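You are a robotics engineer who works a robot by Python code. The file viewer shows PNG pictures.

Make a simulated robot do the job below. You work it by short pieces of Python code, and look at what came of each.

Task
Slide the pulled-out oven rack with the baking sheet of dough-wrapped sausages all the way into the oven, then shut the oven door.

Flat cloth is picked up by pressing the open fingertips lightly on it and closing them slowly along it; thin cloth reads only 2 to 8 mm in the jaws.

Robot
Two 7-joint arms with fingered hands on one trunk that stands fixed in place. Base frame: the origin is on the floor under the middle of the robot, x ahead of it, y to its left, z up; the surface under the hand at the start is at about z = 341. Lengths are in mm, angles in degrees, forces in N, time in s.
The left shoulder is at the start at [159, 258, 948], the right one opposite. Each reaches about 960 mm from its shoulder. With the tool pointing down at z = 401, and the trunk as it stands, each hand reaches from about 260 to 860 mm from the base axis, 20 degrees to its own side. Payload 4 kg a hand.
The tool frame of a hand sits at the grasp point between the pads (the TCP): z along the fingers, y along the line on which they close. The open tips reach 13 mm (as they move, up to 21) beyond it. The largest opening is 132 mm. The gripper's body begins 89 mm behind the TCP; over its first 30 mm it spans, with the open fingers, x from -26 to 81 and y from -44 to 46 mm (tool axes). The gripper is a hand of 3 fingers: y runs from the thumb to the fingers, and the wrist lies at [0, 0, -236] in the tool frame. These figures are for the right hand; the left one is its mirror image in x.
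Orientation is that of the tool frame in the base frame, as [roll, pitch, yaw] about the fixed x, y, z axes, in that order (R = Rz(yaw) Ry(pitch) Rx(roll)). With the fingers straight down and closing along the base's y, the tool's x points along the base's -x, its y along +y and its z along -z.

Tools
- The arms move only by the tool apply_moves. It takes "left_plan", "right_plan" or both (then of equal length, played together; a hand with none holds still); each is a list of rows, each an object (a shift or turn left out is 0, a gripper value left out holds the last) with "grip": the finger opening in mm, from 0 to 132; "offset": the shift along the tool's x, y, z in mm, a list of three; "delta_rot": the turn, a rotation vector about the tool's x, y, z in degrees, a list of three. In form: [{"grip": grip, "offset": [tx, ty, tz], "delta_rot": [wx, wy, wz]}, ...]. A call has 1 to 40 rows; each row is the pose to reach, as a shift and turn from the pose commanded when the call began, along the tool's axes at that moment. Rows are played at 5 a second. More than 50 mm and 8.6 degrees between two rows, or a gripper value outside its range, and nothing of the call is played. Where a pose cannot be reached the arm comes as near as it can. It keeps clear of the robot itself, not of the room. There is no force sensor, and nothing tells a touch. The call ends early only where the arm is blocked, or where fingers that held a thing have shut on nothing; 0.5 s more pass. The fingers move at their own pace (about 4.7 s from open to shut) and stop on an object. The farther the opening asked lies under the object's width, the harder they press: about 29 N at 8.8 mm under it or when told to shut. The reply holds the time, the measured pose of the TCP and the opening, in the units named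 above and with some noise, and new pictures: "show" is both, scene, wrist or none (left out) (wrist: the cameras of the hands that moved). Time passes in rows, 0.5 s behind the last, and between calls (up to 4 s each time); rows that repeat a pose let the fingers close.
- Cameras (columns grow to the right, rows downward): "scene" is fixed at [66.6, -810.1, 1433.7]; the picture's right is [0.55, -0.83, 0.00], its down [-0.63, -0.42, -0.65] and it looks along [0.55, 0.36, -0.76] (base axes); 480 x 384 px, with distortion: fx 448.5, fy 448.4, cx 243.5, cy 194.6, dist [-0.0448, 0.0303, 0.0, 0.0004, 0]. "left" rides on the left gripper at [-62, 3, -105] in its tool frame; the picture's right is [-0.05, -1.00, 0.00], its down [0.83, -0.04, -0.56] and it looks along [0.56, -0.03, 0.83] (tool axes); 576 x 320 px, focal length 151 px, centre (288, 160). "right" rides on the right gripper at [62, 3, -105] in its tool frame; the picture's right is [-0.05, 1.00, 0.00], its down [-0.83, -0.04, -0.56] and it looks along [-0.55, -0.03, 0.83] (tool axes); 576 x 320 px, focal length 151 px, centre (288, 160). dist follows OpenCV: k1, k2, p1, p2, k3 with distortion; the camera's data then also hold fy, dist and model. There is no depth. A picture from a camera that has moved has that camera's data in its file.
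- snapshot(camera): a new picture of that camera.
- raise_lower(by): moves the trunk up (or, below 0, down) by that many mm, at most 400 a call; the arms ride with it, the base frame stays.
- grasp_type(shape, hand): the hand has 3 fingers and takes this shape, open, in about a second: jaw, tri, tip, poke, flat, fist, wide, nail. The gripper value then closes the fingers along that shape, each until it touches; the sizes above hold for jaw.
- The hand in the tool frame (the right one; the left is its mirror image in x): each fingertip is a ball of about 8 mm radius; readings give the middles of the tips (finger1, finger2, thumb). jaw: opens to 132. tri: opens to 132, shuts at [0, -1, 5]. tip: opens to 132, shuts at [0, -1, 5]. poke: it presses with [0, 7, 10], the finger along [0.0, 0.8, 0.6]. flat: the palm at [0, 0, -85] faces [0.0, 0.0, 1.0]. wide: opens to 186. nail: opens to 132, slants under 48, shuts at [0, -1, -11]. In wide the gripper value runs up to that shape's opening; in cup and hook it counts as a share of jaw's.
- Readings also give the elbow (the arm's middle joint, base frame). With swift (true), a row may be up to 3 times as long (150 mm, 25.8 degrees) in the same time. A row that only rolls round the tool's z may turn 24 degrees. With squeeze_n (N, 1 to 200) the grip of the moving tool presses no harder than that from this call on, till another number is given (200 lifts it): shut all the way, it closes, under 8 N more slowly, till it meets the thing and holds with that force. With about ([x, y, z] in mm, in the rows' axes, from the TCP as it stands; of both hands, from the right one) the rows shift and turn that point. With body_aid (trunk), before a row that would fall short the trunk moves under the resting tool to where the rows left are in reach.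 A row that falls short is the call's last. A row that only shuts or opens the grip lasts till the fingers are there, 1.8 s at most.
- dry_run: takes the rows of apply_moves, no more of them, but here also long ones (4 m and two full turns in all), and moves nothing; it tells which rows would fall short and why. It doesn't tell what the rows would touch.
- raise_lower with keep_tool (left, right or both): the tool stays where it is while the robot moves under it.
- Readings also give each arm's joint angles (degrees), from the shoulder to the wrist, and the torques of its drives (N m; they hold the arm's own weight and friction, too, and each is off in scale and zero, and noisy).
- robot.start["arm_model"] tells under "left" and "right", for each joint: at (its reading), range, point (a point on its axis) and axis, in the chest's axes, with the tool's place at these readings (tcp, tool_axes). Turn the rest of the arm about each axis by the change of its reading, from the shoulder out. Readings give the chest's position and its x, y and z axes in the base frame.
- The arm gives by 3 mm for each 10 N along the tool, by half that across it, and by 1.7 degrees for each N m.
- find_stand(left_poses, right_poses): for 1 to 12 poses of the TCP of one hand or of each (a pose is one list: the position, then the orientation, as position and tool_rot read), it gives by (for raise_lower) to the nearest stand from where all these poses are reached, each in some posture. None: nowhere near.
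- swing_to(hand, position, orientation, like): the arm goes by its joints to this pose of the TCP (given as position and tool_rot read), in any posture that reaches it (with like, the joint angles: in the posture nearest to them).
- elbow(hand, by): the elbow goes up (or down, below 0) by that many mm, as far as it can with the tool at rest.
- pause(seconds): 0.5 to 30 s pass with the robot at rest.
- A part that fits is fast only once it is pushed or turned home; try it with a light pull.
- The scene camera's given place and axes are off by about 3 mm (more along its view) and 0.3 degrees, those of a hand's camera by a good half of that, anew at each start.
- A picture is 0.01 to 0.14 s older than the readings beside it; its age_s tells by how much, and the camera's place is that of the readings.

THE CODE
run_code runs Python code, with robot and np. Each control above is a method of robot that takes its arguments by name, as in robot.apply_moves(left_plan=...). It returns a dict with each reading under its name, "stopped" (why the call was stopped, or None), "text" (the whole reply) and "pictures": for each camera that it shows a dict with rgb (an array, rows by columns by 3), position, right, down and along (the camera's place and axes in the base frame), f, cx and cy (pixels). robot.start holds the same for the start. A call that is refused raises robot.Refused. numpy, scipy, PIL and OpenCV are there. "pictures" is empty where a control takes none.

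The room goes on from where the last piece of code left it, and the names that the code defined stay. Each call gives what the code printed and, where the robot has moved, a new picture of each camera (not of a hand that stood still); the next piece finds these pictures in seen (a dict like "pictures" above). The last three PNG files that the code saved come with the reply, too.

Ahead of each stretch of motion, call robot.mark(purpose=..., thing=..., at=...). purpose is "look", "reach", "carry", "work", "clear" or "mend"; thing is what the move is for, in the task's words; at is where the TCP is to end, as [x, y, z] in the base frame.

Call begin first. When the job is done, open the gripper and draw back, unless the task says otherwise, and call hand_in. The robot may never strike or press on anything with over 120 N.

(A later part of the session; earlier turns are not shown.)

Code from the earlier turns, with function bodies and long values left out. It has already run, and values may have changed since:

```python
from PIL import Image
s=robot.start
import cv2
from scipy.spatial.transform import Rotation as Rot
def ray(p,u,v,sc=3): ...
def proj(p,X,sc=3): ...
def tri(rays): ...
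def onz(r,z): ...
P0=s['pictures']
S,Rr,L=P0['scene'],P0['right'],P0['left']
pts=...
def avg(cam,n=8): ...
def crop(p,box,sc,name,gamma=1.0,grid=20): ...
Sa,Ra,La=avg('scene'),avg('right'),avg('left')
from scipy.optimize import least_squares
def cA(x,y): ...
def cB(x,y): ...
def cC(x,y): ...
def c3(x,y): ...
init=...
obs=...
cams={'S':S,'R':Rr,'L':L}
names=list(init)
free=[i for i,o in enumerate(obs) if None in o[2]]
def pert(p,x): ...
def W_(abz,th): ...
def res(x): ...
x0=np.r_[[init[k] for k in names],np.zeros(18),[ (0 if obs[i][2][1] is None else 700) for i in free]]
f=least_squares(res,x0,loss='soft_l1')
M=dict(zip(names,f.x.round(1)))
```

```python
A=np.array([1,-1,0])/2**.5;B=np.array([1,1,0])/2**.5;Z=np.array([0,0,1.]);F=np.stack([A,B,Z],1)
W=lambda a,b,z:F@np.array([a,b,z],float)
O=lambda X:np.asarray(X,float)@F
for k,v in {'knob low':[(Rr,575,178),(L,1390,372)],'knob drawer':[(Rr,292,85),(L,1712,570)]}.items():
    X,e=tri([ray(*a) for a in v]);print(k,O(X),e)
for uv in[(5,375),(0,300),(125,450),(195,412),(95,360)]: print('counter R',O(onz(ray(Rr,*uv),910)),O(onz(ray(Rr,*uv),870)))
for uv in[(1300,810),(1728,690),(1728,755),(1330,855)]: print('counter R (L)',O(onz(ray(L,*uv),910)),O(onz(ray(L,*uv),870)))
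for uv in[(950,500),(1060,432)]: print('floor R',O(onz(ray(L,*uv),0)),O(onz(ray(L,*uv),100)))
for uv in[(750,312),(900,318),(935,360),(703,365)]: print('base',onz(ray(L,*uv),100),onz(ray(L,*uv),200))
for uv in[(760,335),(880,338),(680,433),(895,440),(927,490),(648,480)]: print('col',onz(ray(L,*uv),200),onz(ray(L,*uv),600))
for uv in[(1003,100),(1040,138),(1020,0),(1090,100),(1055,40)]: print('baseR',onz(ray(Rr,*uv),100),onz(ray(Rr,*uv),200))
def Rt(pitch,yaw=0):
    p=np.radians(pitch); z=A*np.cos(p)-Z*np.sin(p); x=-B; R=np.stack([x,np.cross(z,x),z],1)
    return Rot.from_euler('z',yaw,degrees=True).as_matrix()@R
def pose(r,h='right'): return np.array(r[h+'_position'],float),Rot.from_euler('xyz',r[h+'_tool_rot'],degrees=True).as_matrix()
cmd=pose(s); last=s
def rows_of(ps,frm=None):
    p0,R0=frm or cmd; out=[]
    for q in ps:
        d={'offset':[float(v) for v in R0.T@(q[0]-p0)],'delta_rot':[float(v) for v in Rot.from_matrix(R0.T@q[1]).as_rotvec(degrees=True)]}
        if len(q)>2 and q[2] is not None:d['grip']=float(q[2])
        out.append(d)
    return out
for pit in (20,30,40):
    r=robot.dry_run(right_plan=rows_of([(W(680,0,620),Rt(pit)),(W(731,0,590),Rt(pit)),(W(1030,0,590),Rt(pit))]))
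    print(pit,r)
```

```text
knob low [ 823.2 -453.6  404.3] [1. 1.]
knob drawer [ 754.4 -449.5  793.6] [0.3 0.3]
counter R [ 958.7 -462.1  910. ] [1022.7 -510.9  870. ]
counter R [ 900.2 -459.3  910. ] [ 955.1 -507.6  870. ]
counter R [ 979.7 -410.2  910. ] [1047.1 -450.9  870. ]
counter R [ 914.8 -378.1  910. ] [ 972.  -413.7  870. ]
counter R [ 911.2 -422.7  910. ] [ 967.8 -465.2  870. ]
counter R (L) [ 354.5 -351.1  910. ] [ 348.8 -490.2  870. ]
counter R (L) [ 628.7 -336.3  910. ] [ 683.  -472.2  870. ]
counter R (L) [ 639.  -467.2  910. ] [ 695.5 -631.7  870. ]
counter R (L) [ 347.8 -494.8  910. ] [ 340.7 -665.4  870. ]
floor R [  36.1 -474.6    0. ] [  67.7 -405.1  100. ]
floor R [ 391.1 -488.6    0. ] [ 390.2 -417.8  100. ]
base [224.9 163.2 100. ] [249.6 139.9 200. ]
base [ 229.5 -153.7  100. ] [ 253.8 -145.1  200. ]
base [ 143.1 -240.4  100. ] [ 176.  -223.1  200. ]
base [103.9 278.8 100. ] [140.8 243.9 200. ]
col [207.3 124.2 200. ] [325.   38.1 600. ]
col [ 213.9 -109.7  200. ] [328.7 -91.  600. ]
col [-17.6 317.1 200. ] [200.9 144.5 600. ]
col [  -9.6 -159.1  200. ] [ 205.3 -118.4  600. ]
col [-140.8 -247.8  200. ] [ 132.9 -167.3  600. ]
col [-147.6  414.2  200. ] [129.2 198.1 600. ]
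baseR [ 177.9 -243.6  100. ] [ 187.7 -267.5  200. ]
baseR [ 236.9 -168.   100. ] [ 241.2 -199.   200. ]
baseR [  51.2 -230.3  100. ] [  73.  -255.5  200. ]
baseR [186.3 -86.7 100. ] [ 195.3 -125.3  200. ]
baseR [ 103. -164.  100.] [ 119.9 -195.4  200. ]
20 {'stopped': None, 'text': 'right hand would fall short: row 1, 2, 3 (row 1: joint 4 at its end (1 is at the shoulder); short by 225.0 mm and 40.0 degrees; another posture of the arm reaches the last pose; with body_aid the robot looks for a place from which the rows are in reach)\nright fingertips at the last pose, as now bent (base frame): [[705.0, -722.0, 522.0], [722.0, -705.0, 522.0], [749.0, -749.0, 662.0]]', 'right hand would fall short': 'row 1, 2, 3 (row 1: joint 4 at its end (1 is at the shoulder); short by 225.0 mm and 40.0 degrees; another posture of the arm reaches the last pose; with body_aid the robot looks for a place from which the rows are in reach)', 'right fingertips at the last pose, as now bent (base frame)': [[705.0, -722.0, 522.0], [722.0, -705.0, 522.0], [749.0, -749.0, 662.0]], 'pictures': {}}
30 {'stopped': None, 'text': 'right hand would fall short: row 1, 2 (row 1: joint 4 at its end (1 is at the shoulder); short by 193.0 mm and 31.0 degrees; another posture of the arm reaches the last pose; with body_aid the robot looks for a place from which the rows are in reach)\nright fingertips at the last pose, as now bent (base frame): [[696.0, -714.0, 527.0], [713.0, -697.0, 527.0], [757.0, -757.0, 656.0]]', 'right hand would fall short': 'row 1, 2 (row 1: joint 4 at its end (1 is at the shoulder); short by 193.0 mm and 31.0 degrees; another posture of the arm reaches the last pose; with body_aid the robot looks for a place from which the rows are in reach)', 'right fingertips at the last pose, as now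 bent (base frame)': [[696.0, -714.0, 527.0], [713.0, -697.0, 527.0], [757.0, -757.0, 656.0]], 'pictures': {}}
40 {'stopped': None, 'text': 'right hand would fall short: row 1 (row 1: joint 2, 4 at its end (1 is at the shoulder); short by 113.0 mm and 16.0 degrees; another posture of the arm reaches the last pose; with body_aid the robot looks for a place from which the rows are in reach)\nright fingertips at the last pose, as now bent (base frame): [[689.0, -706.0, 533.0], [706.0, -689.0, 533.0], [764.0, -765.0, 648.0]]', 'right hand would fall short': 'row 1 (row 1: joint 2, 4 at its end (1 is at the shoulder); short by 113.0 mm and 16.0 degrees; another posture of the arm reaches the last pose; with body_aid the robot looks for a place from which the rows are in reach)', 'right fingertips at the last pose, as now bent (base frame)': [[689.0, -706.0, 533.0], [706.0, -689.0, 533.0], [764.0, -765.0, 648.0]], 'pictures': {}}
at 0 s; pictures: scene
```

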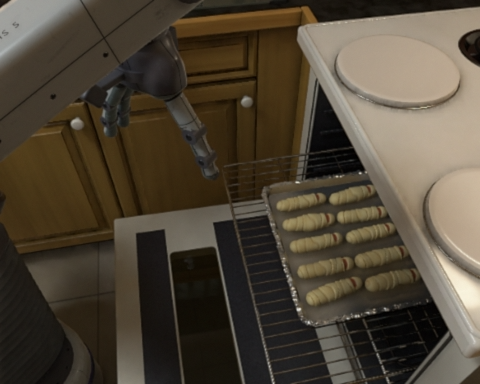

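```python
AM=s['arm_model']
def chest(r): 
    R=np.array(r['chest axes']).T; u,_,v=np.linalg.svd(R); return np.array(r['chest position'],float),u@v
CH=chest(s)
def rod(a,t):
    K=np.array([[0,-a[2],a[1]],[a[2],0,-a[0]],[-a[1],a[0],0]]); return np.eye(3)+np.sin(t)*K+(1-np.cos(t))*K@K
MM={h:dict(at=np.array(m['at']),rg=np.array(m['range']),pt=np.array(m['point']),ax=np.array(m['axis'])/np.linalg.norm(m['axis'],axis=1)[:,None],tcp=np.array(m['tcp']),T=np.array(m['tool_axes']).T) for h,m in AM.items()}
def fk(q,h='right',ch=None):
    m=MM[h]; t,R=ch or CH; P=[];AX=[]
    for i in range(7):
        P.append(R@m['pt'][i]+t);AX.append(R@m['ax'][i])
        Ri=rod(m['ax'][i],np.radians(q[i]-m['at'][i])); t=t+R@(m['pt'][i]-Ri@m['pt'][i]); R=R@Ri
    return R@m['tcp']+t,R@m['T'],np.array(P),np.array(AX)
for h in('right','left'):
    p,R,P,_=fk(s[h+'_joint angles'],h);print(p,R.round(2),P)
def ik(p,R,q0,h='right',ch=None,it=80):
    q=np.array(q0,float);rg=MM[h]['rg']
    for i in range(it):
        pp,RR,P,AX=fk(q,h,ch); e=np.r_[(p-pp)/300,Rot.from_matrix(R@RR.T).as_rotvec()]
        if np.linalg.norm(e)<5e-4: return q,True
        J=np.r_[np.cross(AX,pp-P).T/300,AX.T]
        dq=J.T@np.linalg.solve(J@J.T+1e-3*np.eye(6),e); dq*=min(1,0.4/np.abs(dq).max())
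        q=np.clip(q+np.degrees(dq),rg[:,0],rg[:,1])
    return q,False
rng=np.random.default_rng(0)
def allik(p,R,h='right',n=60,ch=None):
    out=[];rg=MM[h]['rg']
    for i in range(n):
        q,ok=ik(p,R,rng.uniform(rg[:,0],rg[:,1]),h,ch)
        if ok and all(np.abs(q-o).max()>14 for o in out): out.append(q)
    return sorted(out,key=lambda q:(np.sign(q[5]),q[1]))
def showik(p,R,h='right',n=60):
    for q in allik(p,R,h,n):
        P=fk(q,h)[2];print('  ',q.round(0),'elbow xyz',P[3].round(0),'abz',O(P[3]).round(0),'wr',P[5].round(0))
for nm,p,R in [('pre30',W(690,0,600),Rt(30)),('end30',W(1020,0,590),Rt(30)),('door0',W(460,-220,250),Rt(10)),('doorclosed',W(880,-220,815),Rt(0))]:
    print(nm);showik(p,R)
```

```text
[ 337.4 -500.6 1064.2] [[-1.  0.  0.]
 [ 0.  1.  0.]
 [-0.  0. -1.]] [[ 158.2 -185.   948.7]
 [ 158.3 -258.5  948.7]
 [  99.4 -314.2 1010.5]
 [ -12.2 -455.7 1168.6]
 [  86.1 -503.5 1225.6]
 [ 336.5 -500.9 1300.6]
 [ 336.7 -500.8 1245.6]]
[403.  -68.6 990.9] [[-1.  0.  0.]
 [ 0.  1. -0.]
 [-0. -0. -1.]] [[ 158.2  184.3  948.7]
 [ 158.2  257.8  948.8]
 [ 255.6  265.9  977.6]
 [ 481.   256.4 1059. ]
 [ 496.9  150.2 1119.6]
 [ 402.3  -68.4 1227.3]
 [ 402.5  -68.5 1172.3]]
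pre30
   [  -1.  -23.   14.  134.  -36.  -44. -153.] elbow xyz [  38. -133.  655.] abz [121. -67. 655.] wr [ 343. -343.  718.]
   [134. -23. 144. 143.  14. -64.  58.] elbow xyz [ 472. -143. 1015.] abz [ 435.  233. 1015.] wr [ 343. -343.  718.]
   [ -16.   27.    1.  134.  -38.  -65. -103.] elbow xyz [ -26. -413.  707.] abz [ 273. -310.  707.] wr [ 343. -343.  718.]
   [-21.  49.  -2. 135. -33. -74. -83.] elbow xyz [  13. -514.  776.] abz [ 373. -355.  776.] wr [ 343. -343.  718.]
   [-27.  70.  -3. 136. -26. -81. -65.] elbow xyz [  81. -577.  854.] abz [ 465. -351.  854.] wr [ 343. -343.  718.]
   [ 29.  93. -65. 137. -18. -86. -46.] elbow xyz [ 172. -599.  937.] abz [ 545. -302.  937.] wr [ 343. -343.  718.]
   [ 112.   93. -147.  137.  -20.  -85.  -49.] elbow xyz [ 155. -599.  923.] abz [ 533. -314.  923.] wr [ 343. -343.  718.]
   [-30. 147. -23. 141.   3. -84.   5.] elbow xyz [ 407. -454. 1076.] abz [ 609.  -33. 1076.] wr [ 343. -343.  718.]
end30
   [ 93. -10.  88.  79. -25. -33. 130.] elbow xyz [ 468. -230.  809.] abz [494. 169. 809.] wr [ 577. -576.  708.]
   [ 63.  -4.  52.  79. -23. -39. 172.] elbow xyz [ 374. -259.  685.] abz [448.  82. 685.] wr [ 577. -576.  708.]
   [121.   3. 123.  80. -16. -29.  77.] elbow xyz [ 497. -302.  955.] abz [565. 138. 955.] wr [ 576. -577.  708.]
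   [137.  24. 146.  82.  -5. -31.  31.] elbow xyz [ 454. -411. 1026.] abz [ 611.   30. 1026.] wr [ 576. -577.  708.]
   [  37.   26.   13.   81.  -13.  -46. -138.] elbow xyz [ 240. -413.  656.] abz [ 461. -122.  656.] wr [ 577. -576.  708.]
   [  33.   37.    3.   82.  -10.  -47. -123.] elbow xyz [ 216. -465.  684.] abz [ 482. -177.  684.] wr [ 577. -576.  708.]
   [  31.   54.  -13.   82.   -5.  -47. -103.] elbow xyz [ 202. -529.  746.] abz [ 517. -231.  746.] wr [ 576. -576.  708.]
   [ 38.  68. -35.  83.  -1. -46. -85.] elbow xyz [ 212. -566.  812.] abz [ 550. -251.  812.] wr [ 576. -576.  708.]
   [ 126.   73. -147.   84.    3.  -42.  -50.] elbow xyz [ 275. -579.  939.] abz [ 604. -215.  939.] wr [ 576. -576.  708.]
   [ 51.  74. -54.  83.   0. -45. -76.] elbow xyz [ 223. -577.  846.] abz [ 566. -250.  846.] wr [ 576. -576.  708.]
   [ 72.  77. -81.  84.   2. -44. -68.] elbow xyz [ 237. -583.  877.] abz [ 579. -245.  877.] wr [ 576. -576.  708.]
   [-59. 106.  39.  84.   3. -42. -52.] elbow xyz [ 270. -580.  932.] abz [ 601. -220.  932.] wr [ 576. -576.  708.]
   [-41. 115.  10.  84.   4. -40. -36.] elbow xyz [ 308. -564.  977.] abz [ 616. -181.  977.] wr [ 576. -576.  708.]
   [-36. 130. -10.  84.   3. -36. -14.] elbow xyz [ 364. -521. 1018.] abz [ 626. -111. 1018.] wr [ 576. -577.  708.]
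   [-39. 147. -25.  83.  -1. -33.  14.] elbow xyz [ 424. -455. 1033.] abz [ 621.  -22. 1033.] wr [ 576. -577.  708.]
   [ 130.   71. -136.   79. -158.   41.  106.] elbow xyz [ 291. -573.  955.] abz [ 611. -199.  955.] wr [ 577. -577.  708.]
   [  51.   73.  -35.   80. -164.   45.   78.] elbow xyz [ 228. -579.  854.] abz [ 570. -248.  854.] wr [ 576. -577.  708.]
   [ 117.   75. -117.   79. -159.   42.   99.] elbow xyz [ 273. -579.  933.] abz [ 603. -216.  933.] wr [ 576. -576.  708.]
   [  87.   77.  -81.   80. -161.   43.   90.] elbow xyz [ 251. -583.  900.] abz [ 590. -234.  900.] wr [ 577. -577.  708.]
   [ -47.  111.   39.   79. -158.   40.  109.] elbow xyz [ 299. -569.  964.] abz [ 614. -191.  964.] wr [ 577. -576.  708.]
door0
   [  9. -22.  87.  59. 132. -66.  38.] elbow xyz [  58. -161.  637.] abz [155. -73. 637.] wr [   5. -316.  291.]
   [ 38. -10. 146.  62.  77. -92.  46.] elbow xyz [ 193. -218.  612.] abz [291. -17. 612.] wr [   5. -316.  291.]
   [ -10.   -3.   31.   45. -164.  -65.   12.] elbow xyz [ -27. -255.  663.] abz [ 161. -200.  663.] wr [   5. -316.  291.]
   [ -11.    3.   17.   43. -148.  -69.    8.] elbow xyz [ -29. -284.  665.] abz [ 180. -221.  665.] wr [   5. -316.  291.]
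   [  -9.   16.  -18.   38. -111.  -79.    1.] elbow xyz [ -11. -340.  664.] abz [ 233. -249.  664.] wr [   5. -316.  291.]
   [  32.   25. -147.   50.    5. -110.   20.] elbow xyz [ 160. -384.  631.] abz [ 384. -159.  631.] wr [   5. -316.  291.]
   [  3.  28. -69.  38. -65. -94.   2.] elbow xyz [  41. -390.  657.] abz [ 304. -247.  657.] wr [   5. -316.  291.]
   [  26.   28. -131.   47.  -11. -108.   14.] elbow xyz [ 132. -397.  638.] abz [ 374. -188.  638.] wr [   5. -316.  291.]
   [  14.   30.  -99.   41.  -39. -102.    6.] elbow xyz [  81. -402.  649.] abz [ 342. -227.  649.] wr [   5. -316.  291.]
   [  14.  -20.   81.   41.  -40.   71. -160.] elbow xyz [  91. -169.  626.] abz [184. -56. 626.] wr [   5. -316.  291.]
   [   7.  -20.   62.   44.  -22.   66. -165.] elbow xyz [  60. -169.  634.] abz [162. -77. 634.] wr [   5. -316.  291.]
   [  32.  -13.  137.   37.  -92.   87. -155.] elbow xyz [ 162. -205.  612.] abz [260. -30. 612.] wr [   5. -316.  291.]
   [-12.  -4.   9.  57.  39.  64. 171.] elbow xyz [ -30. -242.  665.] abz [ 150. -192.  665.] wr [   5. -316.  291.]
   [-13.   5.  -6.  60.  57.  69. 164.] elbow xyz [ -38. -286.  671.] abz [ 175. -230.  671.] wr [   5. -316.  291.]
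   [ -3.  28. -50.  62. 100.  91. 159.] elbow xyz [  21. -394.  667.] abz [ 294. -264.  667.] wr [   5. -316.  291.]
   [ 22.  31. -97.  57. 139. 107. 170.] elbow xyz [ 124. -407.  644.] abz [ 376. -200.  644.] wr [   5. -316.  291.]
   [ 11.  32. -76.  60. 121. 101. 163.] elbow xyz [  79. -413.  655.] abz [ 348. -237.  655.] wr [   5. -316.  291.]
doorclosed
   [ 92.  -4.  90. 126.  18. -75. 104.] elbow xyz [ 467. -269.  805.] abz [521. 140. 805.] wr [ 300. -611.  815.]
   [ 24.   6.  57. 126.  18. -40. 172.] elbow xyz [ 157. -321.  613.] abz [ 338. -116.  613.] wr [ 300. -611.  815.]
   [  14.   11.   53.  125.   11.  -34. -172.] elbow xyz [ 101. -348.  625.] abz [ 317. -175.  625.] wr [ 300. -611.  815.]
   [   3.   17.   50.  123.    0.  -29. -152.] elbow xyz [  48. -380.  650.] abz [ 302. -235.  650.] wr [ 300. -611.  815.]
   [ -13.   27.   48.  119.  -22.  -25. -114.] elbow xyz [ -17. -432.  713.] abz [ 294. -317.  713.] wr [ 300. -611.  815.]
   [170.  32. 112. 119. -22. -82.  29.] elbow xyz [ 333. -461. 1160.] abz [ 562.  -91. 1160.] wr [ 299. -611.  815.]
   [-37.  39.  53. 115. -43. -29. -72.] elbow xyz [ -57. -491.  822.] abz [ 307. -387.  822.] wr [ 300. -611.  815.]
   [-65.  49.  62. 115. -49. -40. -46.] elbow xyz [ -45. -532.  940.] abz [ 344. -408.  940.] wr [ 300. -611.  815.]
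   [ 63. 127. -91. 115. -44. -58. -17.] elbow xyz [  54. -550. 1093.] abz [ 427. -350. 1093.] wr [ 300. -611.  815.]
   [ 106.  129. -113.  115.  -49.  -43.  -40.] elbow xyz [ -33. -540.  974.] abz [ 358. -405.  974.] wr [ 300. -611.  815.]
   [  93.   -3.  109.  117. -148.   75.  -95.] elbow xyz [ 465. -273.  800.] abz [522. 136. 800.] wr [ 300. -611.  815.]
   [  25.    7.   73.  115. -132.   39.  -36.] elbow xyz [ 152. -329.  615.] abz [ 340. -125.  615.] wr [ 300. -611.  815.]
   [   2.   18.   68.  116. -140.   28.   -5.] elbow xyz [  37. -391.  659.] abz [ 303. -250.  659.] wr [ 300. -611.  815.]
   [ -20.   30.   68.  120. -164.   25.   40.] elbow xyz [ -38. -454.  750.] abz [ 294. -348.  750.] wr [ 299. -611.  815.]
   [-57.  45.  76. 126. 164.  37.  99.] elbow xyz [ -56. -522.  919.] abz [ 330. -409.  919.] wr [ 300. -611.  815.]
   [ 94. 129. -91. 127. 157.  48. 123.] elbow xyz [ -14. -544. 1021.] abz [ 374. -395. 1021.] wr [ 300. -611.  815.]
   [ 34. 132. -61. 127. 158.  69. 159.] elbow xyz [ 151. -529. 1157.] abz [ 481. -267. 1157.] wr [ 300. -611.  815.]
at 0 s; pictures: none, as the robot has not moved
```

```python
q0=np.array(s['right_joint angles'])
def handpts(p,R,op=84):
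    c=np.array([[x,y,z] for x in(-28,28) for y in(-op,op) for z in(-30,13)]+[[81,0,-105],[-28,46,-120],[-28,-46,-120],[28,46,-120],[28,-46,-120]]); return p+c@R.T
def swingcheck(q0,q1):
    p0=fk(q0)[0];p1=fk(q1)[0];u=(p1-p0)/np.linalg.norm(p1-p0)
    for t in np.linspace(0,1,11):
        p,R,P,_=fk(q0+(q1-q0)*t); hp=O(handpts(p,R))
        print(round(t,1),'tcp',O(p).round(0),'zdir',(O(R[:,2])*10).round(0),'wr',O(P[5]).round(0),'el',O(P[3]).round(0),'dev',np.linalg.norm(np.cross(p-p0,u)).round(0),'amax',hp[:,0].max().round(0),'zmin',hp[:,2].min().round(0))
for seed in ([-10,10,5,134,-38,-55,-120],[-21,49,-2,135,-33,-74,-83],[29,93,-65,137,-18,-86,-46],[-10,20,-30,134,140,60,70],[-10,50,-30,134,140,70,90]):
    q1,ok=ik(W(665,0,610),Rt(25),seed);print(q1,ok);swingcheck(q0,q1)
```

```text
[ -16.6    3.4    3.2  134.5  -51.4  -50.7 -113.7] True
0.0 tcp [ 593. -115. 1064.] zdir [  0.   0. -10.] wr [ 592. -116. 1301.] el [ 314. -331. 1169.] dev 0.0 amax 672.0 zmin 1051.0
0.1 tcp [647. -13. 985.] zdir [ -0.   2. -10.] wr [ 651.  -52. 1219.] el [ 405. -326. 1146.] dev 89.0 amax 736.0 zmin 964.0
0.2 tcp [657.  92. 910.] zdir [-1.  4. -9.] wr [ 680.    3. 1128.] el [ 482. -314. 1097.] dev 166.0 amax 748.0 zmin 886.0
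0.3 tcp [637. 186. 855.] zdir [-2.  6. -8.] wr [ 684.   44. 1038.] el [ 535. -301. 1026.] dev 241.0 amax 728.0 zmin 813.0
0.4 tcp [608. 260. 827.] zdir [-3.  8. -5.] wr [668.  70. 955.] el [ 557. -288.  943.] dev 307.0 amax 695.0 zmin 763.0
0.5 tcp [595. 306. 821.] zdir [-2.  9. -3.] wr [638.  83. 885.] el [ 547. -280.  855.] dev 352.0 amax 677.0 zmin 742.0
0.6 tcp [608. 320. 819.] zdir [ 0. 10. -0.] wr [602.  84. 828.] el [ 506. -275.  776.] dev 363.0 amax 682.0 zmin 735.0
0.7 tcp [645. 295. 802.] zdir [3. 9. 1.] wr [564.  74. 784.] el [ 438. -273.  714.] dev 333.0 amax 713.0 zmin 714.0
0.8 tcp [685. 230. 756.] zdir [7. 7. 0.] wr [526.  56. 750.] el [ 351. -268.  676.] dev 261.0 amax 740.0 zmin 668.0
0.9 tcp [700. 128. 686.] zdir [ 9.  4. -2.] wr [488.  31. 726.] el [ 255. -257.  666.] dev 148.0 amax 745.0 zmin 597.0
1.0 tcp [665.   0. 610.] zdir [ 9.  0. -4.] wr [451.   0. 710.] el [ 161. -236.  682.] dev 0.0 amax 712.0 zmin 528.0
[-23.   47.3  -5.7 135.5 -43.4 -76.  -79.8] True
0.0 tcp [ 593. -115. 1064.] zdir [  0.   0. -10.] wr [ 592. -116. 1301.] el [ 314. -331. 1169.] dev 0.0 amax 672.0 zmin 1051.0
0.1 tcp [654. -20. 993.] zdir [  0.   1. -10.] wr [ 645.  -54. 1227.] el [ 387. -320. 1163.] dev 88.0 amax 743.0 zmin 975.0
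0.2 tcp [680.  76. 920.] zdir [ 0.  3. -9.] wr [ 675.   -4. 1142.] el [ 452. -307. 1138.] dev 161.0 amax 765.0 zmin 896.0
0.3 tcp [679. 162. 857.] zdir [-0.  5. -8.] wr [ 683.   33. 1055.] el [ 505. -295. 1096.] dev 222.0 amax 768.0 zmin 818.0
0.4 tcp [666. 230. 810.] zdir [-0.  7. -7.] wr [672.  57. 971.] el [ 541. -288. 1042.] dev 273.0 amax 754.0 zmin 755.0
0.5 tcp [655. 273. 779.] zdir [ 0.  9. -5.] wr [647.  68. 896.] el [ 557. -287.  980.] dev 306.0 amax 740.0 zmin 710.0
0.6 tcp [658. 286. 755.] zdir [ 2.  9. -3.] wr [612.  68. 833.] el [ 552. -293.  918.] dev 313.0 amax 741.0 zmin 677.0
0.7 tcp [673. 266. 729.] zdir [ 4.  9. -2.] wr [571.  59. 784.] el [ 526. -305.  861.] dev 287.0 amax 750.0 zmin 645.0
0.8 tcp [690. 208. 692.] zdir [ 7.  7. -2.] wr [529.  44. 748.] el [ 483. -322.  816.] dev 224.0 amax 756.0 zmin 605.0
0.9 tcp [693. 117. 649.] zdir [ 9.  4. -3.] wr [489.  24. 723.] el [ 425. -341.  786.] dev 126.0 amax 746.0 zmin 561.0
1.0 tcp [665.  -0. 610.] zdir [ 9.  0. -4.] wr [451.   0. 710.] el [ 358. -358.  775.] dev 0.0 amax 712.0 zmin 528.0
[ 26.6  89.3 -67.2 138.4 -25.9 -93.9 -45.5] True
0.0 tcp [ 593. -115. 1064.] zdir [  0.   0. -10.] wr [ 592. -116. 1301.] el [ 314. -331. 1169.] dev 0.0 amax 672.0 zmin 1051.0
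0.1 tcp [ 657.  -49. 1002.] zdir [  1.   2. -10.] wr [ 639.  -93. 1234.] el [ 355. -329. 1163.] dev 72.0 amax 745.0 zmin 982.0
0.2 tcp [703.  17. 944.] zdir [ 1.  4. -9.] wr [ 670.  -70. 1161.] el [ 395. -326. 1152.] dev 131.0 amax 793.0 zmin 919.0
0.3 tcp [734.  76. 890.] zdir [ 2.  5. -8.] wr [ 686.  -50. 1085.] el [ 432. -322. 1135.] dev 178.0 amax 821.0 zmin 853.0
0.4 tcp [754. 121. 841.] zdir [ 3.  6. -7.] wr [ 687.  -32. 1008.] el [ 464. -317. 1113.] dev 210.0 amax 840.0 zmin 792.0
0.5 tcp [765. 148. 796.] zdir [ 4.  7. -6.] wr [672. -19. 936.] el [ 492. -312. 1087.] dev 225.0 amax 851.0 zmin 735.0
0.6 tcp [769. 155. 752.] zdir [ 5.  7. -5.] wr [645.  -9. 869.] el [ 515. -308. 1056.] dev 219.0 amax 851.0 zmin 681.0
0.7 tcp [763. 140. 708.] zdir [ 7.  6. -4.] wr [606.  -2. 812.] el [ 531. -305. 1023.] dev 192.0 amax 838.0 zmin 630.0
0.8 tcp [746. 107. 667.] zdir [ 8.  4. -4.] wr [559.   1. 765.] el [ 542. -303.  988.] dev 145.0 amax 810.0 zmin 583.0
0.9 tcp [713.  58. 632.] zdir [ 9.  2. -4.] wr [506.   1. 731.] el [ 546. -302.  952.] dev 78.0 amax 767.0 zmin 546.0
1.0 tcp [665.  -0. 610.] zdir [ 9.  0. -4.] wr [451.  -0. 710.] el [ 543. -302.  915.] dev 0.0 amax 712.0 zmin 528.0
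[-24.5  43.2  17.7 144.  156.8  74.9  79.8] False
0.0 tcp [ 593. -115. 1064.] zdir [  0.   0. -10.] wr [ 592. -116. 1301.] el [ 314. -331. 1169.] dev 0.0 amax 672.0 zmin 1051.0
0.1 tcp [ 550.   -0. 1040.] zdir [-4.  2. -9.] wr [ 636.  -50. 1254.] el [ 389. -319. 1163.] dev 119.0 amax 644.0 zmin 992.0
0.2 tcp [ 499.   73. 1053.] zdir [-7.  3. -6.] wr [ 673.   -1. 1194.] el [ 455. -306. 1136.] dev 208.0 amax 624.0 zmin 977.0
0.3 tcp [ 480.  110. 1095.] zdir [-9.  3. -1.] wr [ 702.   32. 1122.] el [ 508. -294. 1093.] dev 254.0 amax 608.0 zmin 1008.0
0.4 tcp [ 515.  121. 1136.] zdir [-9.  3.  4.] wr [ 718.   53. 1037.] el [ 543. -287. 1037.] dev 257.0 amax 645.0 zmin 1043.0
0.5 tcp [ 596.  116. 1142.] zdir [-5.  2.  8.] wr [716.  62. 946.] el [ 558. -287.  974.] dev 243.0 amax 703.0 zmin 1016.0
0.6 tcp [ 693.  100. 1090.] zdir [ 0.  2. 10.] wr [692.  60. 857.] el [ 550. -294.  911.] dev 236.0 amax 782.0 zmin 965.0
0.7 tcp [769.  74. 982.] zdir [5. 1. 8.] wr [646.  50. 781.] el [ 522. -307.  854.] dev 229.0 amax 851.0 zmin 852.0
0.8 tcp [794.  42. 841.] zdir [9. 0. 5.] wr [587.  33. 727.] el [ 475. -325.  810.] dev 191.0 amax 848.0 zmin 737.0
0.9 tcp [758.   8. 700.] zdir [10. -0.  0.] wr [522.  14. 698.] el [ 414. -344.  783.] dev 111.0 amax 773.0 zmin 613.0
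1.0 tcp [674. -19. 592.] zdir [ 9. -0. -4.] wr [462.  -7. 694.] el [ 343. -361.  776.] dev 0.0 amax 724.0 zmin 509.0
[-27.8  70.7  15.5 144.  164.   88.1 102.1] False
0.0 tcp [ 593. -115. 1064.] zdir [  0.   0. -10.] wr [ 592. -116. 1301.] el [ 314. -331. 1169.] dev 0.0 amax 672.0 zmin 1051.0
0.1 tcp [ 544.   -7. 1045.] zdir [-4.  2. -9.] wr [ 631.  -50. 1261.] el [ 377. -315. 1172.] dev 115.0 amax 638.0 zmin 998.0
0.2 tcp [ 493.   65. 1060.] zdir [-7.  3. -6.] wr [ 665.   -0. 1208.] el [ 436. -298. 1161.] dev 204.0 amax 617.0 zmin 985.0
0.3 tcp [ 472.  106. 1101.] zdir [-9.  3. -2.] wr [ 694.   36. 1141.] el [ 486. -283. 1134.] dev 254.0 amax 600.0 zmin 1013.0
0.4 tcp [ 501.  126. 1142.] zdir [-9.  3.  3.] wr [ 713.   59. 1061.] el [ 526. -273. 1097.] dev 267.0 amax 633.0 zmin 1049.0
0.5 tcp [ 576.  134. 1152.] zdir [-6.  3.  8.] wr [715.  69. 972.] el [ 552. -269. 1052.] dev 263.0 amax 687.0 zmin 1026.0
0.6 tcp [ 670.  129. 1110.] zdir [-1.  3. 10.] wr [695.  69. 882.] el [ 564. -273. 1003.] dev 260.0 amax 759.0 zmin 982.0
0.7 tcp [ 751.  112. 1011.] zdir [4. 2. 9.] wr [653.  58. 803.] el [ 561. -284.  956.] dev 251.0 amax 834.0 zmin 880.0
0.8 tcp [787.  80. 873.] zdir [8. 2. 5.] wr [593.  40. 744.] el [ 544. -301.  914.] dev 212.0 amax 848.0 zmin 765.0
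0.9 tcp [761.  37. 727.] zdir [10.  1.  1.] wr [526.  18. 710.] el [ 515. -323.  882.] dev 126.0 amax 783.0 zmin 639.0
1.0 tcp [676. -10. 605.] zdir [ 9. -0. -4.] wr [460.  -3. 702.] el [ 475. -348.  864.] dev 0.0 amax 723.0 zmin 523.0
at 0 s; pictures: none, as the robot has not moved
```

```python
from scipy.interpolate import PchipInterpolator as PC
def P5(a,b,z,pit,yaw=0,g=None): return (W(a,b,z),Rt(pit,yaw),g)
def dry(ks,frm=None):
    r=robot.dry_run(right_plan=rows_of([P5(*k) for k in ks],frm)); return r['text'].split('\n')[0]
print(O(cmd[0]),Rot.from_matrix(Rt(90,45).T@cmd[1]).magnitude())
def arc(phi,a0=450,z0=250,ah=946,zh=318):
    t=np.radians(phi); da,dz=a0-ah,z0-zh
    return ah+da*np.cos(t)+dz*np.sin(t), zh-da*np.sin(t)+dz*np.cos(t)
desc=[(640,-80,930,82,30),(680,-45,800,70,15),(690,-15,690,52,4),(690,0,630,34,0),(690,0,600,18,0)]
push=[(731,0,590,18),(1030,0,590,18)]
back=[(700,-40,580,18),(480,-160,470,25),(350,-220,370,20),(350,-220,270,10),(450,-220,250,8)]
door=[(arc(f)[0],-220,arc(f)[1],8-f*8/90) for f in range(15,91,15)]
print(dry(desc));print(dry(desc+push));print(dry(desc+push+back+door))
```

```text
[ 597.9 -112.1 1059.8] 1.570799372966002
right hand would fall short: row 4 (row 4: joint 4, 5 at its end (1 is at the shoulder); short by 5.0 mm and 2.0 degrees; another posture of the arm reaches the last pose; with body_aid the robot looks for a place from which the rows are in reach)
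right hand would fall short: row 4 (row 4: joint 4, 5 at its end (1 is at the shoulder); short by 5.0 mm and 2.0 degrees; another posture of the arm reaches the last pose; with body_aid the robot looks for a place from which the rows are in reach)
right hand would fall short: row 4, 8, 9, 10, 11, 12, 13, 14, 15, 16, 17, 18 (row 4: joint 4, 5 at its end (1 is at the shoulder); short by 5.0 mm and 2.0 degrees; another posture of the arm reaches the last pose; with body_aid the robot looks for a place from which the rows are in reach)
at 0 s; pictures: scene
```

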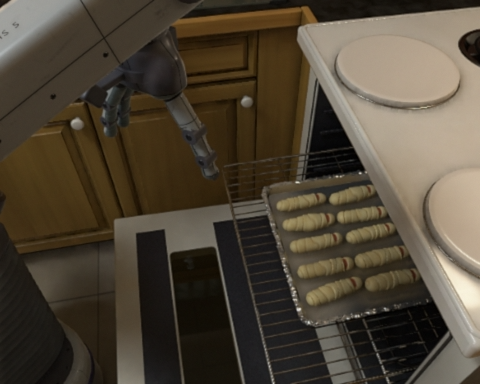

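```python
def sim(ks,q,k0=None,show=True,ch=None,ns=0.0):
    q=np.array(q,float);prev=np.array(k0,float);rg=MM['right']['rg'];out=[]
    for k in ks:
        k=np.array((list(k)+[0])[:5],float)
        n=int(max(np.linalg.norm(k[:3]-prev[:3])/15,np.abs(k[3:]-prev[3:]).max()/3))+1;allok=True
        for t in np.linspace(0,1,n+1)[1:]:
            p,R,_=P5(*(prev+(k-prev)*t)); 
            q=q-ns*((q-rg.mean(1))/(np.ptp(rg,axis=1)/2))**3
            q,ok=ik(p,R,q,ch=ch,it=30);allok&=ok
        prev=k;out.append(q)
        if show:print(k,q.round(0),allok,'el',O(fk(q,ch=ch)[2][3]).round(0))
    return out
k0=(598,-112,1060,90,-45)
D={
'A':[(640,-80,930,82,-30),(680,-45,800,70,-15),(690,-15,690,52,-4),(690,0,630,34,0),(690,0,600,18,0)],
'B':[(640,-80,930,82,-20),(680,-45,800,70,5),(690,-15,690,55,15),(690,0,630,36,10),(690,0,600,18,0)],
'C':[(640,-60,930,82,-15),(670,0,800,70,15),(680,30,690,55,28),(685,25,630,36,18),(690,0,600,18,0)]}
for n,d in D.items():
    print(n,dry(d+push+back+door)); sim(d+push+back+door,q0,k0,ns=2)
```

```text
A right hand would fall short: row 4, 8, 9, 10, 11, 12, 13, 14, 15, 16, 17, 18 (row 4: joint 4, 5 at its end (1 is at the shoulder); short by 5.0 mm and 2.0 degrees; another posture of the arm reaches the last pose; with body_aid the robot looks for a place from which the rows are in reach)
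[640. -80. 930.  82. -30.] [ 71. 136. -32. 117. -60.  91.  73.] True el [ 368. -347. 1135.]
[680. -45. 800.  70. -15.] [ 65. 127. -39. 127. -84.  71.  76.] True el [ 424. -340. 1113.]
[690. -15. 690.  52.  -4.] [  53.  116.  -42.  139. -126.   65.  100.] True el [ 492. -319. 1075.]
[690.   0. 630.  34.   0.] [  41.   99.  -46.  143. -164.   82.  116.] False el [ 544. -301.  986.]
[690.   0. 600.  18.   0.] [  17.   87.  -34.  144. -164.  100.  116.] False el [ 548. -296.  910.]
[731.   0. 590.  18.   0.] [  42.   88.  -57.  138. -164.   94.  117.] False el [ 553. -291.  915.]
[1030.    0.  590.   18.    0.] [ 131.   61. -147.   80. -164.   50.  134.] False el [ 627. -146.  965.]
[700. -40. 580.  18.   0.] [  61.   92.  -84.  144. -164.   97.  123.] False el [ 545. -302.  935.]
[ 480. -160.  470.   25.    0.] [  81.   39. -147.  129. -164.  115.  172.] False el [584. -68. 768.]
[ 350. -220.  370.   20.    0.] [  46.   23. -147.   95. -164.  115.  172.] False el [433. -96. 638.]
[ 350. -220.  270.   10.    0.] [  32.    9. -146.   48. -164.  115.  172.] False el [320. -95. 609.]
[ 450. -220.  250.    8.    0.] [  37.   13. -147.   44. -164.  109.  172.] False el [359. -94. 614.]
[ 449.3 -220.   380.7    6.7    0. ] [  52.   28. -147.   90. -164.  115.  172.] False el [471. -97. 658.]
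[ 482.5 -220.   507.1    5.3    0. ] [  64.   37. -147.  124. -164.  115.  172.] False el [ 536. -101.  709.]
[ 547.2 -220.   620.6    4.     0. ] [  97.   47. -147.  144. -164.  115.  172.] False el [618. -81. 839.]
[ 639.1 -220.   713.5    2.7    0. ] [ -39.  136.  -35.  144. -164.  115.  172.] False el [ 628.  -89. 1019.]
[ 751.9 -220.   779.5    1.3    0. ] [  -9.  147.  -49.  144. -164.  100.  172.] False el [ 566.  -89. 1154.]
[ 878. -220.  814.    0.    0.] [   1.  147.  -49.  131. -164.   80.  172.] False el [ 539. -117. 1182.]
B right hand would fall short: row 4, 5, 6, 7, 8, 9, 10, 11, 12, 13, 14, 15, 16, 17, 18 (row 4: joint 4 at its end (1 is at the shoulder); short by 19.0 mm and 6.0 degrees; another posture of the arm reaches the last pose; with body_aid the robot looks for a place from which the rows are in reach)
[640. -80. 930.  82. -20.] [ 74. 134. -33. 117. -62.  92.  64.] True el [ 371. -355. 1121.]
[680. -45. 800.  70.   5.] [ 77. 128. -49. 128. -83.  68.  52.] True el [ 403. -364. 1085.]
[690. -15. 690.  55.  15.] [  73.  121.  -62.  137. -120.   48.   71.] True el [ 441. -356. 1066.]
[690.   0. 630.  36.  10.] [  71.  106.  -76.  144. -164.   67.  108.] False el [ 506. -334.  998.]
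[690.   0. 600.  18.   0.] [  26.   87.  -43.  144. -164.  100.  117.] False el [ 550. -294.  911.]
[731.   0. 590.  18.   0.] [  49.   88.  -64.  138. -164.   94.  118.] False el [ 554. -290.  916.]
[1030.    0.  590.   18.    0.] [ 131.   61. -147.   80. -164.   50.  134.] False el [ 627. -146.  965.]
[700. -40. 580.  18.   0.] [  61.   92.  -84.  144. -164.   97.  123.] False el [ 545. -302.  935.]
[ 480. -160.  470.   25.    0.] [  81.   39. -147.  129. -164.  115.  172.] False el [584. -68. 768.]
[ 350. -220.  370.   20.    0.] [  46.   23. -147.   95. -164.  115.  172.] False el [433. -96. 638.]
[ 350. -220.  270.   10.    0.] [  32.    9. -146.   48. -164.  115.  172.] False el [320. -95. 609.]
[ 450. -220.  250.    8.    0.] [  37.   13. -147.   44. -164.  109.  172.] False el [359. -94. 614.]
[ 449.3 -220.   380.7    6.7    0. ] [  52.   28. -147.   90. -164.  115.  172.] False el [471. -97. 658.]
[ 482.5 -220.   507.1    5.3    0. ] [  64.   37. -147.  124. -164.  115.  172.] False el [ 536. -101.  709.]
[ 547.2 -220.   620.6    4.     0. ] [  97.   47. -147.  144. -164.  115.  172.] False el [618. -81. 839.]
[ 639.1 -220.   713.5    2.7    0. ] [ -39.  136.  -35.  144. -164.  115.  172.] False el [ 628.  -89. 1019.]
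[ 751.9 -220.   779.5    1.3    0. ] [  -9.  147.  -49.  144. -164.  100.  172.] False el [ 566.  -89. 1154.]
[ 878. -220.  814.    0.    0.] [   1.  147.  -49.  131. -164.   80.  172.] False el [ 539. -117. 1182.]
C right hand would fall short: row 4, 5, 6, 7, 8, 9, 10, 11, 12, 13, 14, 15, 16, 17, 18 (row 4: joint 4 at its end (1 is at the shoulder); short by 16.0 mm and 6.0 degrees; another posture of the arm reaches the last pose; with body_aid the robot looks for a place from which the rows are in reach)
[640. -60. 930.  82. -15.] [ 72. 132. -30. 117. -61.  91.  62.] True el [ 386. -350. 1122.]
[670.   0. 800.  70.  15.] [ 73. 123. -43. 129. -83.  68.  48.] True el [ 432. -354. 1081.]
[680.  30. 690.  55.  28.] [  69.  118.  -59.  136. -117.   43.   60.] True el [ 459. -348. 1061.]
[685.  25. 630.  36.  18.] [  75.  106.  -80.  144. -164.   61.  103.] False el [ 502. -338.  995.]
[690.   0. 600.  18.   0.] [  38.   88.  -55.  144. -164.  100.  117.] False el [ 552. -292.  913.]
[731.   0. 590.  18.   0.] [  58.   88.  -73.  138. -164.   94.  118.] False el [ 555. -289.  917.]
[1030.    0.  590.   18.    0.] [ 131.   61. -147.   80. -164.   50.  134.] False el [ 627. -146.  965.]
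[700. -40. 580.  18.   0.] [  61.   92.  -84.  144. -164.   97.  123.] False el [ 545. -302.  935.]
[ 480. -160.  470.   25.    0.] [  81.   39. -147.  129. -164.  115.  172.] False el [584. -68. 768.]
[ 350. -220.  370.   20.    0.] [  46.   23. -147.   95. -164.  115.  172.] False el [433. -96. 638.]
[ 350. -220.  270.   10.    0.] [  32.    9. -146.   48. -164.  115.  172.] False el [320. -95. 609.]
[ 450. -220.  250.    8.    0.] [  37.   13. -147.   44. -164.  109.  172.] False el [359. -94. 614.]
[ 449.3 -220.   380.7    6.7    0. ] [  52.   28. -147.   90. -164.  115.  172.] False el [471. -97. 658.]
[ 482.5 -220.   507.1    5.3    0. ] [  64.   37. -147.  124. -164.  115.  172.] False el [ 536. -101.  709.]
[ 547.2 -220.   620.6    4.     0. ] [  97.   47. -147.  144. -164.  115.  172.] False el [618. -81. 839.]
[ 639.1 -220.   713.5    2.7    0. ] [ -39.  136.  -35.  144. -164.  115.  172.] False el [ 628.  -89. 1019.]
[ 751.9 -220.   779.5    1.3    0. ] [  -9.  147.  -49.  144. -164.  100.  172.] False el [ 566.  -89. 1154.]
[ 878. -220.  814.    0.    0.] [   1.  147.  -49.  131. -164.   80.  172.] False el [ 539. -117. 1182.]
at 0 s; pictures: scene
```

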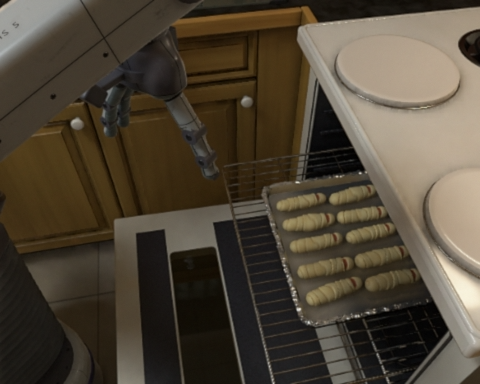

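```python
def boxd(P,lo,hi): return np.linalg.norm(np.maximum(0,np.maximum(np.array(lo)-P,P-np.array(hi))),axis=-1)
BOX={'rack':((728,-300,585),(1000,300,597)),'tray':((795,-200,585),(1050,180,630)),'stove':((928,-385,855),(1500,385,935)),'cabR':((-300,-1000,0),(1500,-435,915)),'cabL':((-300,445,0),(1500,1000,915)),'door':((398,-380,235),(970,380,342)),'lhand':((260,160,970),(440,330,1280))}
def swingscore(q0,q1,n=17):
    ps=[];cl=1e9
    for t in np.linspace(0,1,n):
        p,R,P,_=fk(q0+(q1-q0)*t);ps.append(p);hp=O(handpts(p,R));ap=O(np.array([P[3],(P[3]+P[5])/2,P[5]]))
        for lo,hi in BOX.values(): cl=min(cl,boxd(hp,lo,hi).min(),boxd(ap,lo,hi).min()-55)
    ps=np.array(ps);u=ps[-1]-ps[0];u/=np.linalg.norm(u)
    return np.linalg.norm(np.cross(ps-ps[0],u),axis=1).max(),np.linalg.norm(np.diff(ps,axis=0),axis=1).sum(),cl
cands=[]
for i in range(2500):
    k=(rng.uniform(610,700),rng.uniform(-30,70),rng.uniform(600,690),rng.uniform(15,50),rng.uniform(-10,20))
    j2=rng.uniform(20,120);j1=rng.uniform(-50,60)
    q1,ok=ik(*P5(*k)[:2],[j1,j2,-25-j1,135,-25,-80,-130+j2],it=30)
    if ok and q1[3]<141:
        dv,ln,cl=swingscore(q0,q1)
        if cl>35: cands.append((dv,ln+np.linalg.norm(np.array(k[:3])-[731,0,590]),cl,k,q1))
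cands.sort(key=lambda c:c[0]);print(len(cands))
for c in cands[:14]+[c for c in cands if c[4][1]<70][:8]: print(np.array(c[:3]).round(0),np.array(c[3]).round(0),c[4].round(0))
```

```text
202
[128. 619.  40.] [694. -25. 618.  50.  19.] [ 14. 132. -56. 138. -24. -39. -22.]
[131. 637.  51.] [692. -16. 641.  35.  19.] [ 11. 128. -58. 141. -33. -59. -20.]
[134. 635.  41.] [682. -19. 616.  35.  18.] [ 48. 111. -89. 139. -33. -57. -42.]
[139. 664.  40.] [678.   3. 649.  26.  19.] [ 26. 112. -70. 141. -39. -70. -34.]
[146. 679.  38.] [666.  16. 631.  27.  18.] [ 41. 104. -83. 141. -37. -72. -44.]
[150. 679.  45.] [671. -17. 606.  38.  19.] [ 13. 118. -61. 139. -33. -61. -27.]
[156. 717.  36.] [670.  33. 645.  21.  20.] [ 14. 104. -58. 139. -40. -79. -39.]
[156. 714.  44.] [650.  17. 622.  26.  19.] [ 32. 101. -78. 140. -41. -76. -42.]
[159. 730.  43.] [664.  24. 653.  20.  19.] [  6. 108. -53. 140. -41. -83. -35.]
[164. 752.  38.] [660.  41. 658.  16.  18.] [ 11.  99. -55. 139. -43. -86. -43.]
[165. 700.  48.] [676. -21. 614.  34.  15.] [  2. 121. -52. 140. -30. -70. -22.]
[166. 681.  47.] [682.  -6. 605.  38.  14.] [ 28. 110. -68. 140. -23. -63. -40.]
[168. 698.  40.] [691.  -2. 639.  28.  14.] [  1. 119. -48. 141. -28. -76. -24.]
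[169. 749.  52.] [658.  37. 641.  23.  18.] [  8. 102. -51. 141. -37. -82. -41.]
[208. 892.  44.] [617.  64. 628.  20.  13.] [-12.  70. -28. 138. -48. -85. -67.]
[214. 906.  40.] [627.  70. 602.  17.  13.] [-12.  58. -26. 131. -56. -78. -70.]
[225. 890.  42.] [636.  69. 601.  27.  13.] [-12.  66. -23. 136. -40. -79. -71.]
[226. 857.  41.] [661.  62. 609.  21.  10.] [ -6.  69. -29. 133. -42. -83. -66.]
[227. 864.  39.] [670.  66. 640.  18.  12.] [-15.  67. -16. 135. -44. -78. -70.]
[235. 891.  52.] [627.  57. 617.  20.   5.] [  1.  65. -38. 135. -44. -94. -67.]
[237. 960.  40.] [615.  69. 611.  19.  15.] [-23.  32. -10. 133. -64. -57. -86.]
[241. 869.  39.] [630.  67. 663.  21.  -4.] [  35.   70.  -66.  141.  -29. -113.  -64.]
at 0 s; pictures: none, as the robot has not moved
```

```python
cands=[]
for i in range(3500):
    k=(rng.uniform(600,680),rng.uniform(-20,70),rng.uniform(590,650),rng.uniform(12,35),rng.uniform(15,40))
    j2=rng.uniform(15,75);j1=rng.uniform(-40,30)
    q1,ok=ik(*P5(*k)[:2],[j1,j2,-25-j1,135,-50,-70,-130+j2],it=30)
    if ok and q1[3]<140:
        dv,ln,cl=swingscore(q0,q1)
        if cl>30: cands.append((dv,ln+np.linalg.norm(np.array(k[:3])-[731,0,590]),cl,k,q1))
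cands.sort(key=lambda c:c[0]);print(len(cands))
for c in cands[:8]+[c for c in cands if c[4][1]<60][:8]+[c for c in cands if c[4][1]<40][:5]: print(np.array(c[:3]).round(0),np.array(c[3]).round(0),c[4].round(0))
c=[c for c in cands if c[4][1]<60][0]
swingcheck(q0,c[4]);_=sim(push+back+door,c[4],c[3],ns=0.5)
```

```text
565
[107. 648.  51.] [676.  64. 646.  35.  40.] [  6. 129. -48. 136. -46. -51. -19.]
[117. 662.  49.] [659.  47. 647.  29.  40.] [ 14. 122. -58. 137. -54. -57. -23.]
[119. 662.  64.] [660.  40. 635.  34.  34.] [  6. 125. -52. 139. -44. -58. -23.]
[125. 665.  53.] [672.  34. 646.  29.  30.] [  3. 125. -50. 140. -42. -65. -21.]
[126. 638.  40.] [675. -14. 618.  34.  34.] [ 14. 123. -64. 133. -54. -54. -16.]
[126. 654.  45.] [678.  28. 621.  34.  34.] [  0. 127. -49. 135. -45. -59. -17.]
[127. 669.  46.] [671.  38. 626.  30.  34.] [  5. 121. -52. 136. -47. -61. -23.]
[127. 679.  60.] [662.  43. 621.  34.  34.] [  1. 124. -48. 137. -43. -60. -23.]
[229. 912.  31.] [647.  68. 601.  16.  32.] [-29.  28.   8. 127. -71. -23. -79.]
[229. 900.  41.] [654.  54. 604.  13.  32.] [-29.  22.  15. 125. -87. -15. -63.]
[230. 955.  41.] [606.  51. 615.  17.  35.] [-36.  14.  15. 132. -85.  -8. -72.]
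[231. 942.  40.] [621.  65. 637.  15.  36.] [-34.  17.  14. 133. -75. -11. -81.]
[233. 922.  32.] [644.  68. 611.  15.  28.] [-29.  28.   5. 129. -70. -31. -80.]
[240. 982.  42.] [611.  56. 634.  13.  18.] [-30.  23.  -2. 134. -76. -44. -82.]
[241. 899.  31.] [662.  61. 598.  17.  32.] [-29.  28.  10. 126. -66. -21. -81.]
[243. 937.  77.] [626.  63. 590.  16.  37.] [-27.   6.  16. 126. -78.   2. -86.]
[229. 912.  31.] [647.  68. 601.  16.  32.] [-29.  28.   8. 127. -71. -23. -79.]
[229. 900.  41.] [654.  54. 604.  13.  32.] [-29.  22.  15. 125. -87. -15. -63.]
[230. 955.  41.] [606.  51. 615.  17.  35.] [-36.  14.  15. 132. -85.  -8. -72.]
[231. 942.  40.] [621.  65. 637.  15.  36.] [-34.  17.  14. 133. -75. -11. -81.]
[233. 922.  32.] [644.  68. 611.  15.  28.] [-29.  28.   5. 129. -70. -31. -80.]
0.0 tcp [ 593. -115. 1064.] zdir [  0.   0. -10.] wr [ 592. -116. 1301.] el [ 314. -331. 1169.] dev 0.0 amax 672.0 zmin 1051.0
0.1 tcp [648. -33. 989.] zdir [ -0.   1. -10.] wr [ 649.  -50. 1224.] el [ 397. -320. 1157.] dev 66.0 amax 737.0 zmin 971.0
0.2 tcp [669.  50. 905.] zdir [ -1.   2. -10.] wr [ 682.    2. 1136.] el [ 469. -307. 1122.] dev 109.0 amax 756.0 zmin 883.0
0.3 tcp [660. 127. 828.] zdir [-1.  4. -9.] wr [ 691.   39. 1045.] el [ 523. -295. 1067.] dev 142.0 amax 751.0 zmin 803.0
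0.4 tcp [633. 191. 767.] zdir [-2.  6. -8.] wr [682.  61. 958.] el [ 552. -289.  998.] dev 175.0 amax 722.0 zmin 725.0
0.5 tcp [605. 239. 726.] zdir [-2.  7. -6.] wr [658.  67. 879.] el [ 555. -290.  924.] dev 208.0 amax 689.0 zmin 665.0
0.6 tcp [589. 266. 701.] zdir [-2.  9. -5.] wr [625.  61. 812.] el [ 530. -299.  854.] dev 227.0 amax 669.0 zmin 625.0
0.7 tcp [592. 267. 682.] zdir [ 0.  9. -3.] wr [586.  44. 758.] el [ 481. -314.  798.] dev 222.0 amax 665.0 zmin 597.0
0.8 tcp [612. 237. 660.] zdir [ 3.  9. -2.] wr [544.  18. 715.] el [ 412. -330.  760.] dev 182.0 amax 680.0 zmin 571.0
0.9 tcp [636. 171. 631.] zdir [ 6.  8. -2.] wr [500. -15. 685.] el [ 331. -343.  747.] dev 107.0 amax 693.0 zmin 542.0
1.0 tcp [647.  68. 601.] zdir [ 8.  5. -3.] wr [455. -53. 668.] el [ 245. -349.  758.] dev 0.0 amax 692.0 zmin 517.0
[731.   0. 590.  18.   0.] [-12.  22.   3. 122. -55. -53. -93.] True el [ 264. -285.  685.]
[1030.    0.  590.   18.    0.] [ 31.  39.  -2.  74. -33. -36. -99.] True el [ 480. -188.  688.]
[700. -40. 580.  18.   0.] [-22.  20.   7. 124. -60. -48. -86.] True el [ 224. -310.  716.]
[ 480. -160.  470.   25.    0.] [-52.  15.   2. 114. -98. -49. -37.] True el [ 135. -359.  859.]
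[ 350. -220.  370.   20.    0.] [ -43.   13.  -10.   82. -116.  -69.  -13.] True el [ 130. -334.  808.]
[ 350. -220.  270.   10.    0.] [ -16.    6.  -10.   39. -124.  -85.    3.] True el [ 167. -241.  682.]
[ 450. -220.  250.    8.    0.] [  -8.   11.   -9.   34. -122.  -80.    4.] True el [ 219. -232.  657.]
[ 449.3 -220.   380.7    6.7    0. ] [ -34.   17.   -6.   76. -115.  -75.  -12.] True el [ 170. -329.  764.]
[ 482.5 -220.   507.1    5.3    0. ] [ -52.   22.    1.  103. -108.  -72.  -20.] True el [ 170. -376.  860.]
[ 547.2 -220.   620.6    4.     0. ] [ -66.   22.   17.  123. -101.  -63.  -24.] False el [ 170. -388.  936.]
[ 639.1 -220.   713.5    2.7    0. ] [-66.  15.  37. 133. -91. -43. -30.] False el [ 139. -375.  940.]
[ 751.9 -220.   779.5    1.3    0. ] [-58.  26.  51. 130. -65. -36. -47.] True el [ 210. -399.  906.]
[ 878. -220.  814.    0.    0.] [-53.  45.  58. 115. -48. -35. -55.] True el [ 325. -406.  893.]
at 0 s; pictures: none, as the robot has not moved
```

```python
def resample(path,n,wr=5.0,ease=0.6):
    P=np.array([p[0] for p in path]);R=Rot.from_matrix([p[1] for p in path])
    d=np.hypot(np.linalg.norm(np.diff(P,axis=0),axis=1),wr*np.degrees((R[:-1].inv()*R[1:]).magnitude()));S_=np.r_[0,np.cumsum(d+1e-6)];S_/=S_[-1]
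    t=np.linspace(0,1,n+1)[1:]
    v=np.minimum(1,np.minimum(np.arange(n)+1,n-np.arange(n))/3.0);u=np.clip(np.cumsum(v)/v.sum(),0,1)
    from scipy.spatial.transform import Slerp
    return [(np.array([np.interp(x,S_,P[:,i]) for i in range(3)]),Slerp(S_,R)(x).as_matrix()) for x in u]
def steps(ps,frm=None):
    ps=[frm or cmd]+list(ps)
    return max(np.linalg.norm(a[0]-b[0]) for a,b in zip(ps,ps[1:])),max(np.degrees(Rot.from_matrix(a[1].T@b[1]).magnitude()) for a,b in zip(ps,ps[1:]))
def jpath(q0,q1):
    off=cmd[0]-fk(q0)[0]
    return [(fk(q0+(q1-q0)*t)[0]+off*(1-t),fk(q0+(q1-q0)*t)[1]) for t in np.linspace(0,1,60)]
trial={}
for k in [(672,15,615,25,15),(675,5,610,22,5),(670,25,620,28,25)]:
  for seed in ([26,100,-70,139,-35,-75,-40],[5,118,-52,139,-35,-70,-22],[-15,135,-35,139,-20,-70,-5],[0,80,-30,139,-35,-75,-55]):
    q1,ok=ik(*P5(*k)[:2],seed);ps=resample(jpath(q0,q1),22)
    r=robot.dry_run(right_plan=rows_of(ps+[P5(*x) for x in push+back+door]))
    trial[(k,seed[1])]=(q1,ps)
    print(k,q1.round(0),ok,np.round(swingscore(q0,q1)),np.round(steps(ps),1),r['text'].split('\n')[0][:200])
```

```text
(672, 15, 615, 25, 15) [ 26.  99. -70. 137. -36. -78. -42.] True [171. 648.  26.] [35.  7.] right hand would fall short: row 20, 21, 22, 23, 24, 25, 26, 27, 28, 29, 30, 31, 32, 33, 34, 35 (row 20: joint 2, 3, 5 at its end (1 is at the shoulder); short by 31.0 mm and 7.0 degrees; another post
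(672, 15, 615, 25, 15) [ -2. 105. -44. 138. -34. -81. -35.] True [187. 685.  43.] [36.8  7.1] right hand would fall short: row 19, 20, 21, 22, 23, 24, 25, 26, 27, 28, 29, 30, 31, 32, 33, 34, 35 (row 19: joint 3, 5 at its end (1 is at the shoulder); short by 17.0 mm and 4.0 degrees; another pos
(672, 15, 615, 25, 15) [-27. 131. -29. 140. -22. -90. -11.] True [191. 701.  46.] [37.6  6.7] right hand would fall short: row 18, 19, 20, 21, 22, 23, 24, 25, 26, 27, 28, 29, 30, 31, 32, 33, 34, 35 (row 18: joint 5 at its end (1 is at the shoulder); short by 19.0 mm and 4.0 degrees; another po
(672, 15, 615, 25, 15) [-10. 109. -37. 138. -32. -83. -31.] True [191. 696.  48.] [37.3  7. ] right hand would fall short: row 19, 20, 21, 22, 23, 24, 25, 26, 27, 28, 29, 30, 31, 32, 33, 34, 35 (row 19: joint 3, 5 at its end (1 is at the shoulder); short by 25.0 mm and 6.0 degrees; another pos
(675, 5, 610, 22, 5) [ 27.  91. -69. 136. -32. -90. -45.] True [207. 696.   2.] [37.4  7.5] right hand would fall short: row 17, 18, 19, 20, 21, 22, 23, 24, 25, 26, 27, 28, 29, 30, 31, 32, 33, 34, 35 (row 17: joint 3, 5 at its end (1 is at the shoulder); short by 5.0 mm and 1.0 degrees; anot
(675, 5, 610, 22, 5) [ -4.  91. -39. 136. -31. -90. -44.] True [231. 746.  25.] [40.  8.] right hand would fall short: row 16, 17, 18, 19, 20, 21, 22, 23, 24, 25, 26, 27, 28, 29, 30, 31, 32, 33, 34, 35 (row 16: joint 5 at its end (1 is at the shoulder); short by 20.0 mm and 5.0 degrees; an
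(675, 5, 610, 22, 5) [-34. 127. -19. 139. -12. -99. -12.] True [236. 769.  42.] [41.5  7.3] right hand would fall short: row 17, 18, 19, 20, 21, 22, 23, 24, 25, 26, 27, 28, 29, 30, 31, 32, 33, 34, 35 (row 17: joint 5 at its end (1 is at the shoulder); short by 21.0 mm and 4.0 degrees; anothe
(675, 5, 610, 22, 5) [-16.  92. -27. 136. -31. -91. -43.] True [242. 769.  38.] [41.3  8.3] right hand would fall short: row 16, 17, 18, 19, 20, 21, 22, 23, 24, 25, 26, 27, 28, 29, 30, 31, 32, 33, 34, 35 (row 16: joint 5 at its end (1 is at the shoulder); short by 24.0 mm and 6.0 degrees; an
(670, 25, 620, 28, 25) [ 26. 107. -70. 137. -42. -66. -38.] True [138. 603.  41.] [32.9  6.6] right hand would fall short: row 21, 22, 23, 24, 25, 26, 27, 28, 29, 30, 31, 32, 33, 34, 35 (row 21: joint 2, 5 at its end (1 is at the shoulder); short by 6.0 mm and 2.0 degrees; another posture of t
(670, 25, 620, 28, 25) [  1. 115. -49. 137. -40. -71. -28.] True [149. 630.  50.] [34.2  6.6] right hand would fall short: row 21, 22, 23, 24, 25, 26, 27, 28, 29, 30, 31, 32, 33, 34, 35 (row 21: joint 2, 5 at its end (1 is at the shoulder); short by 6.0 mm and 2.0 degrees; another posture of t
(670, 25, 620, 28, 25) [-21. 135. -37. 139. -33. -81.  -8.] True [157. 644.  47.] [35.2  6.4] right hand would fall short: row 19, 21, 22, 23, 24, 25, 26, 27, 28, 29, 30, 31, 32, 33, 34, 35 (row 19: joint 5 at its end (1 is at the shoulder); short by 14.0 mm and 3.0 degrees; another posture of
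(670, 25, 620, 28, 25) [ -4. 117. -45. 138. -39. -73. -25.] True [151. 635.  51.] [34.5  6.6] right hand would fall short: row 21, 22, 23, 24, 25, 26, 27, 28, 29, 30, 31, 32, 33, 34, 35 (row 21: joint 2, 5 at its end (1 is at the shoulder); short by 6.0 mm and 2.0 degrees; another posture of t
at 0 s; pictures: scene
```

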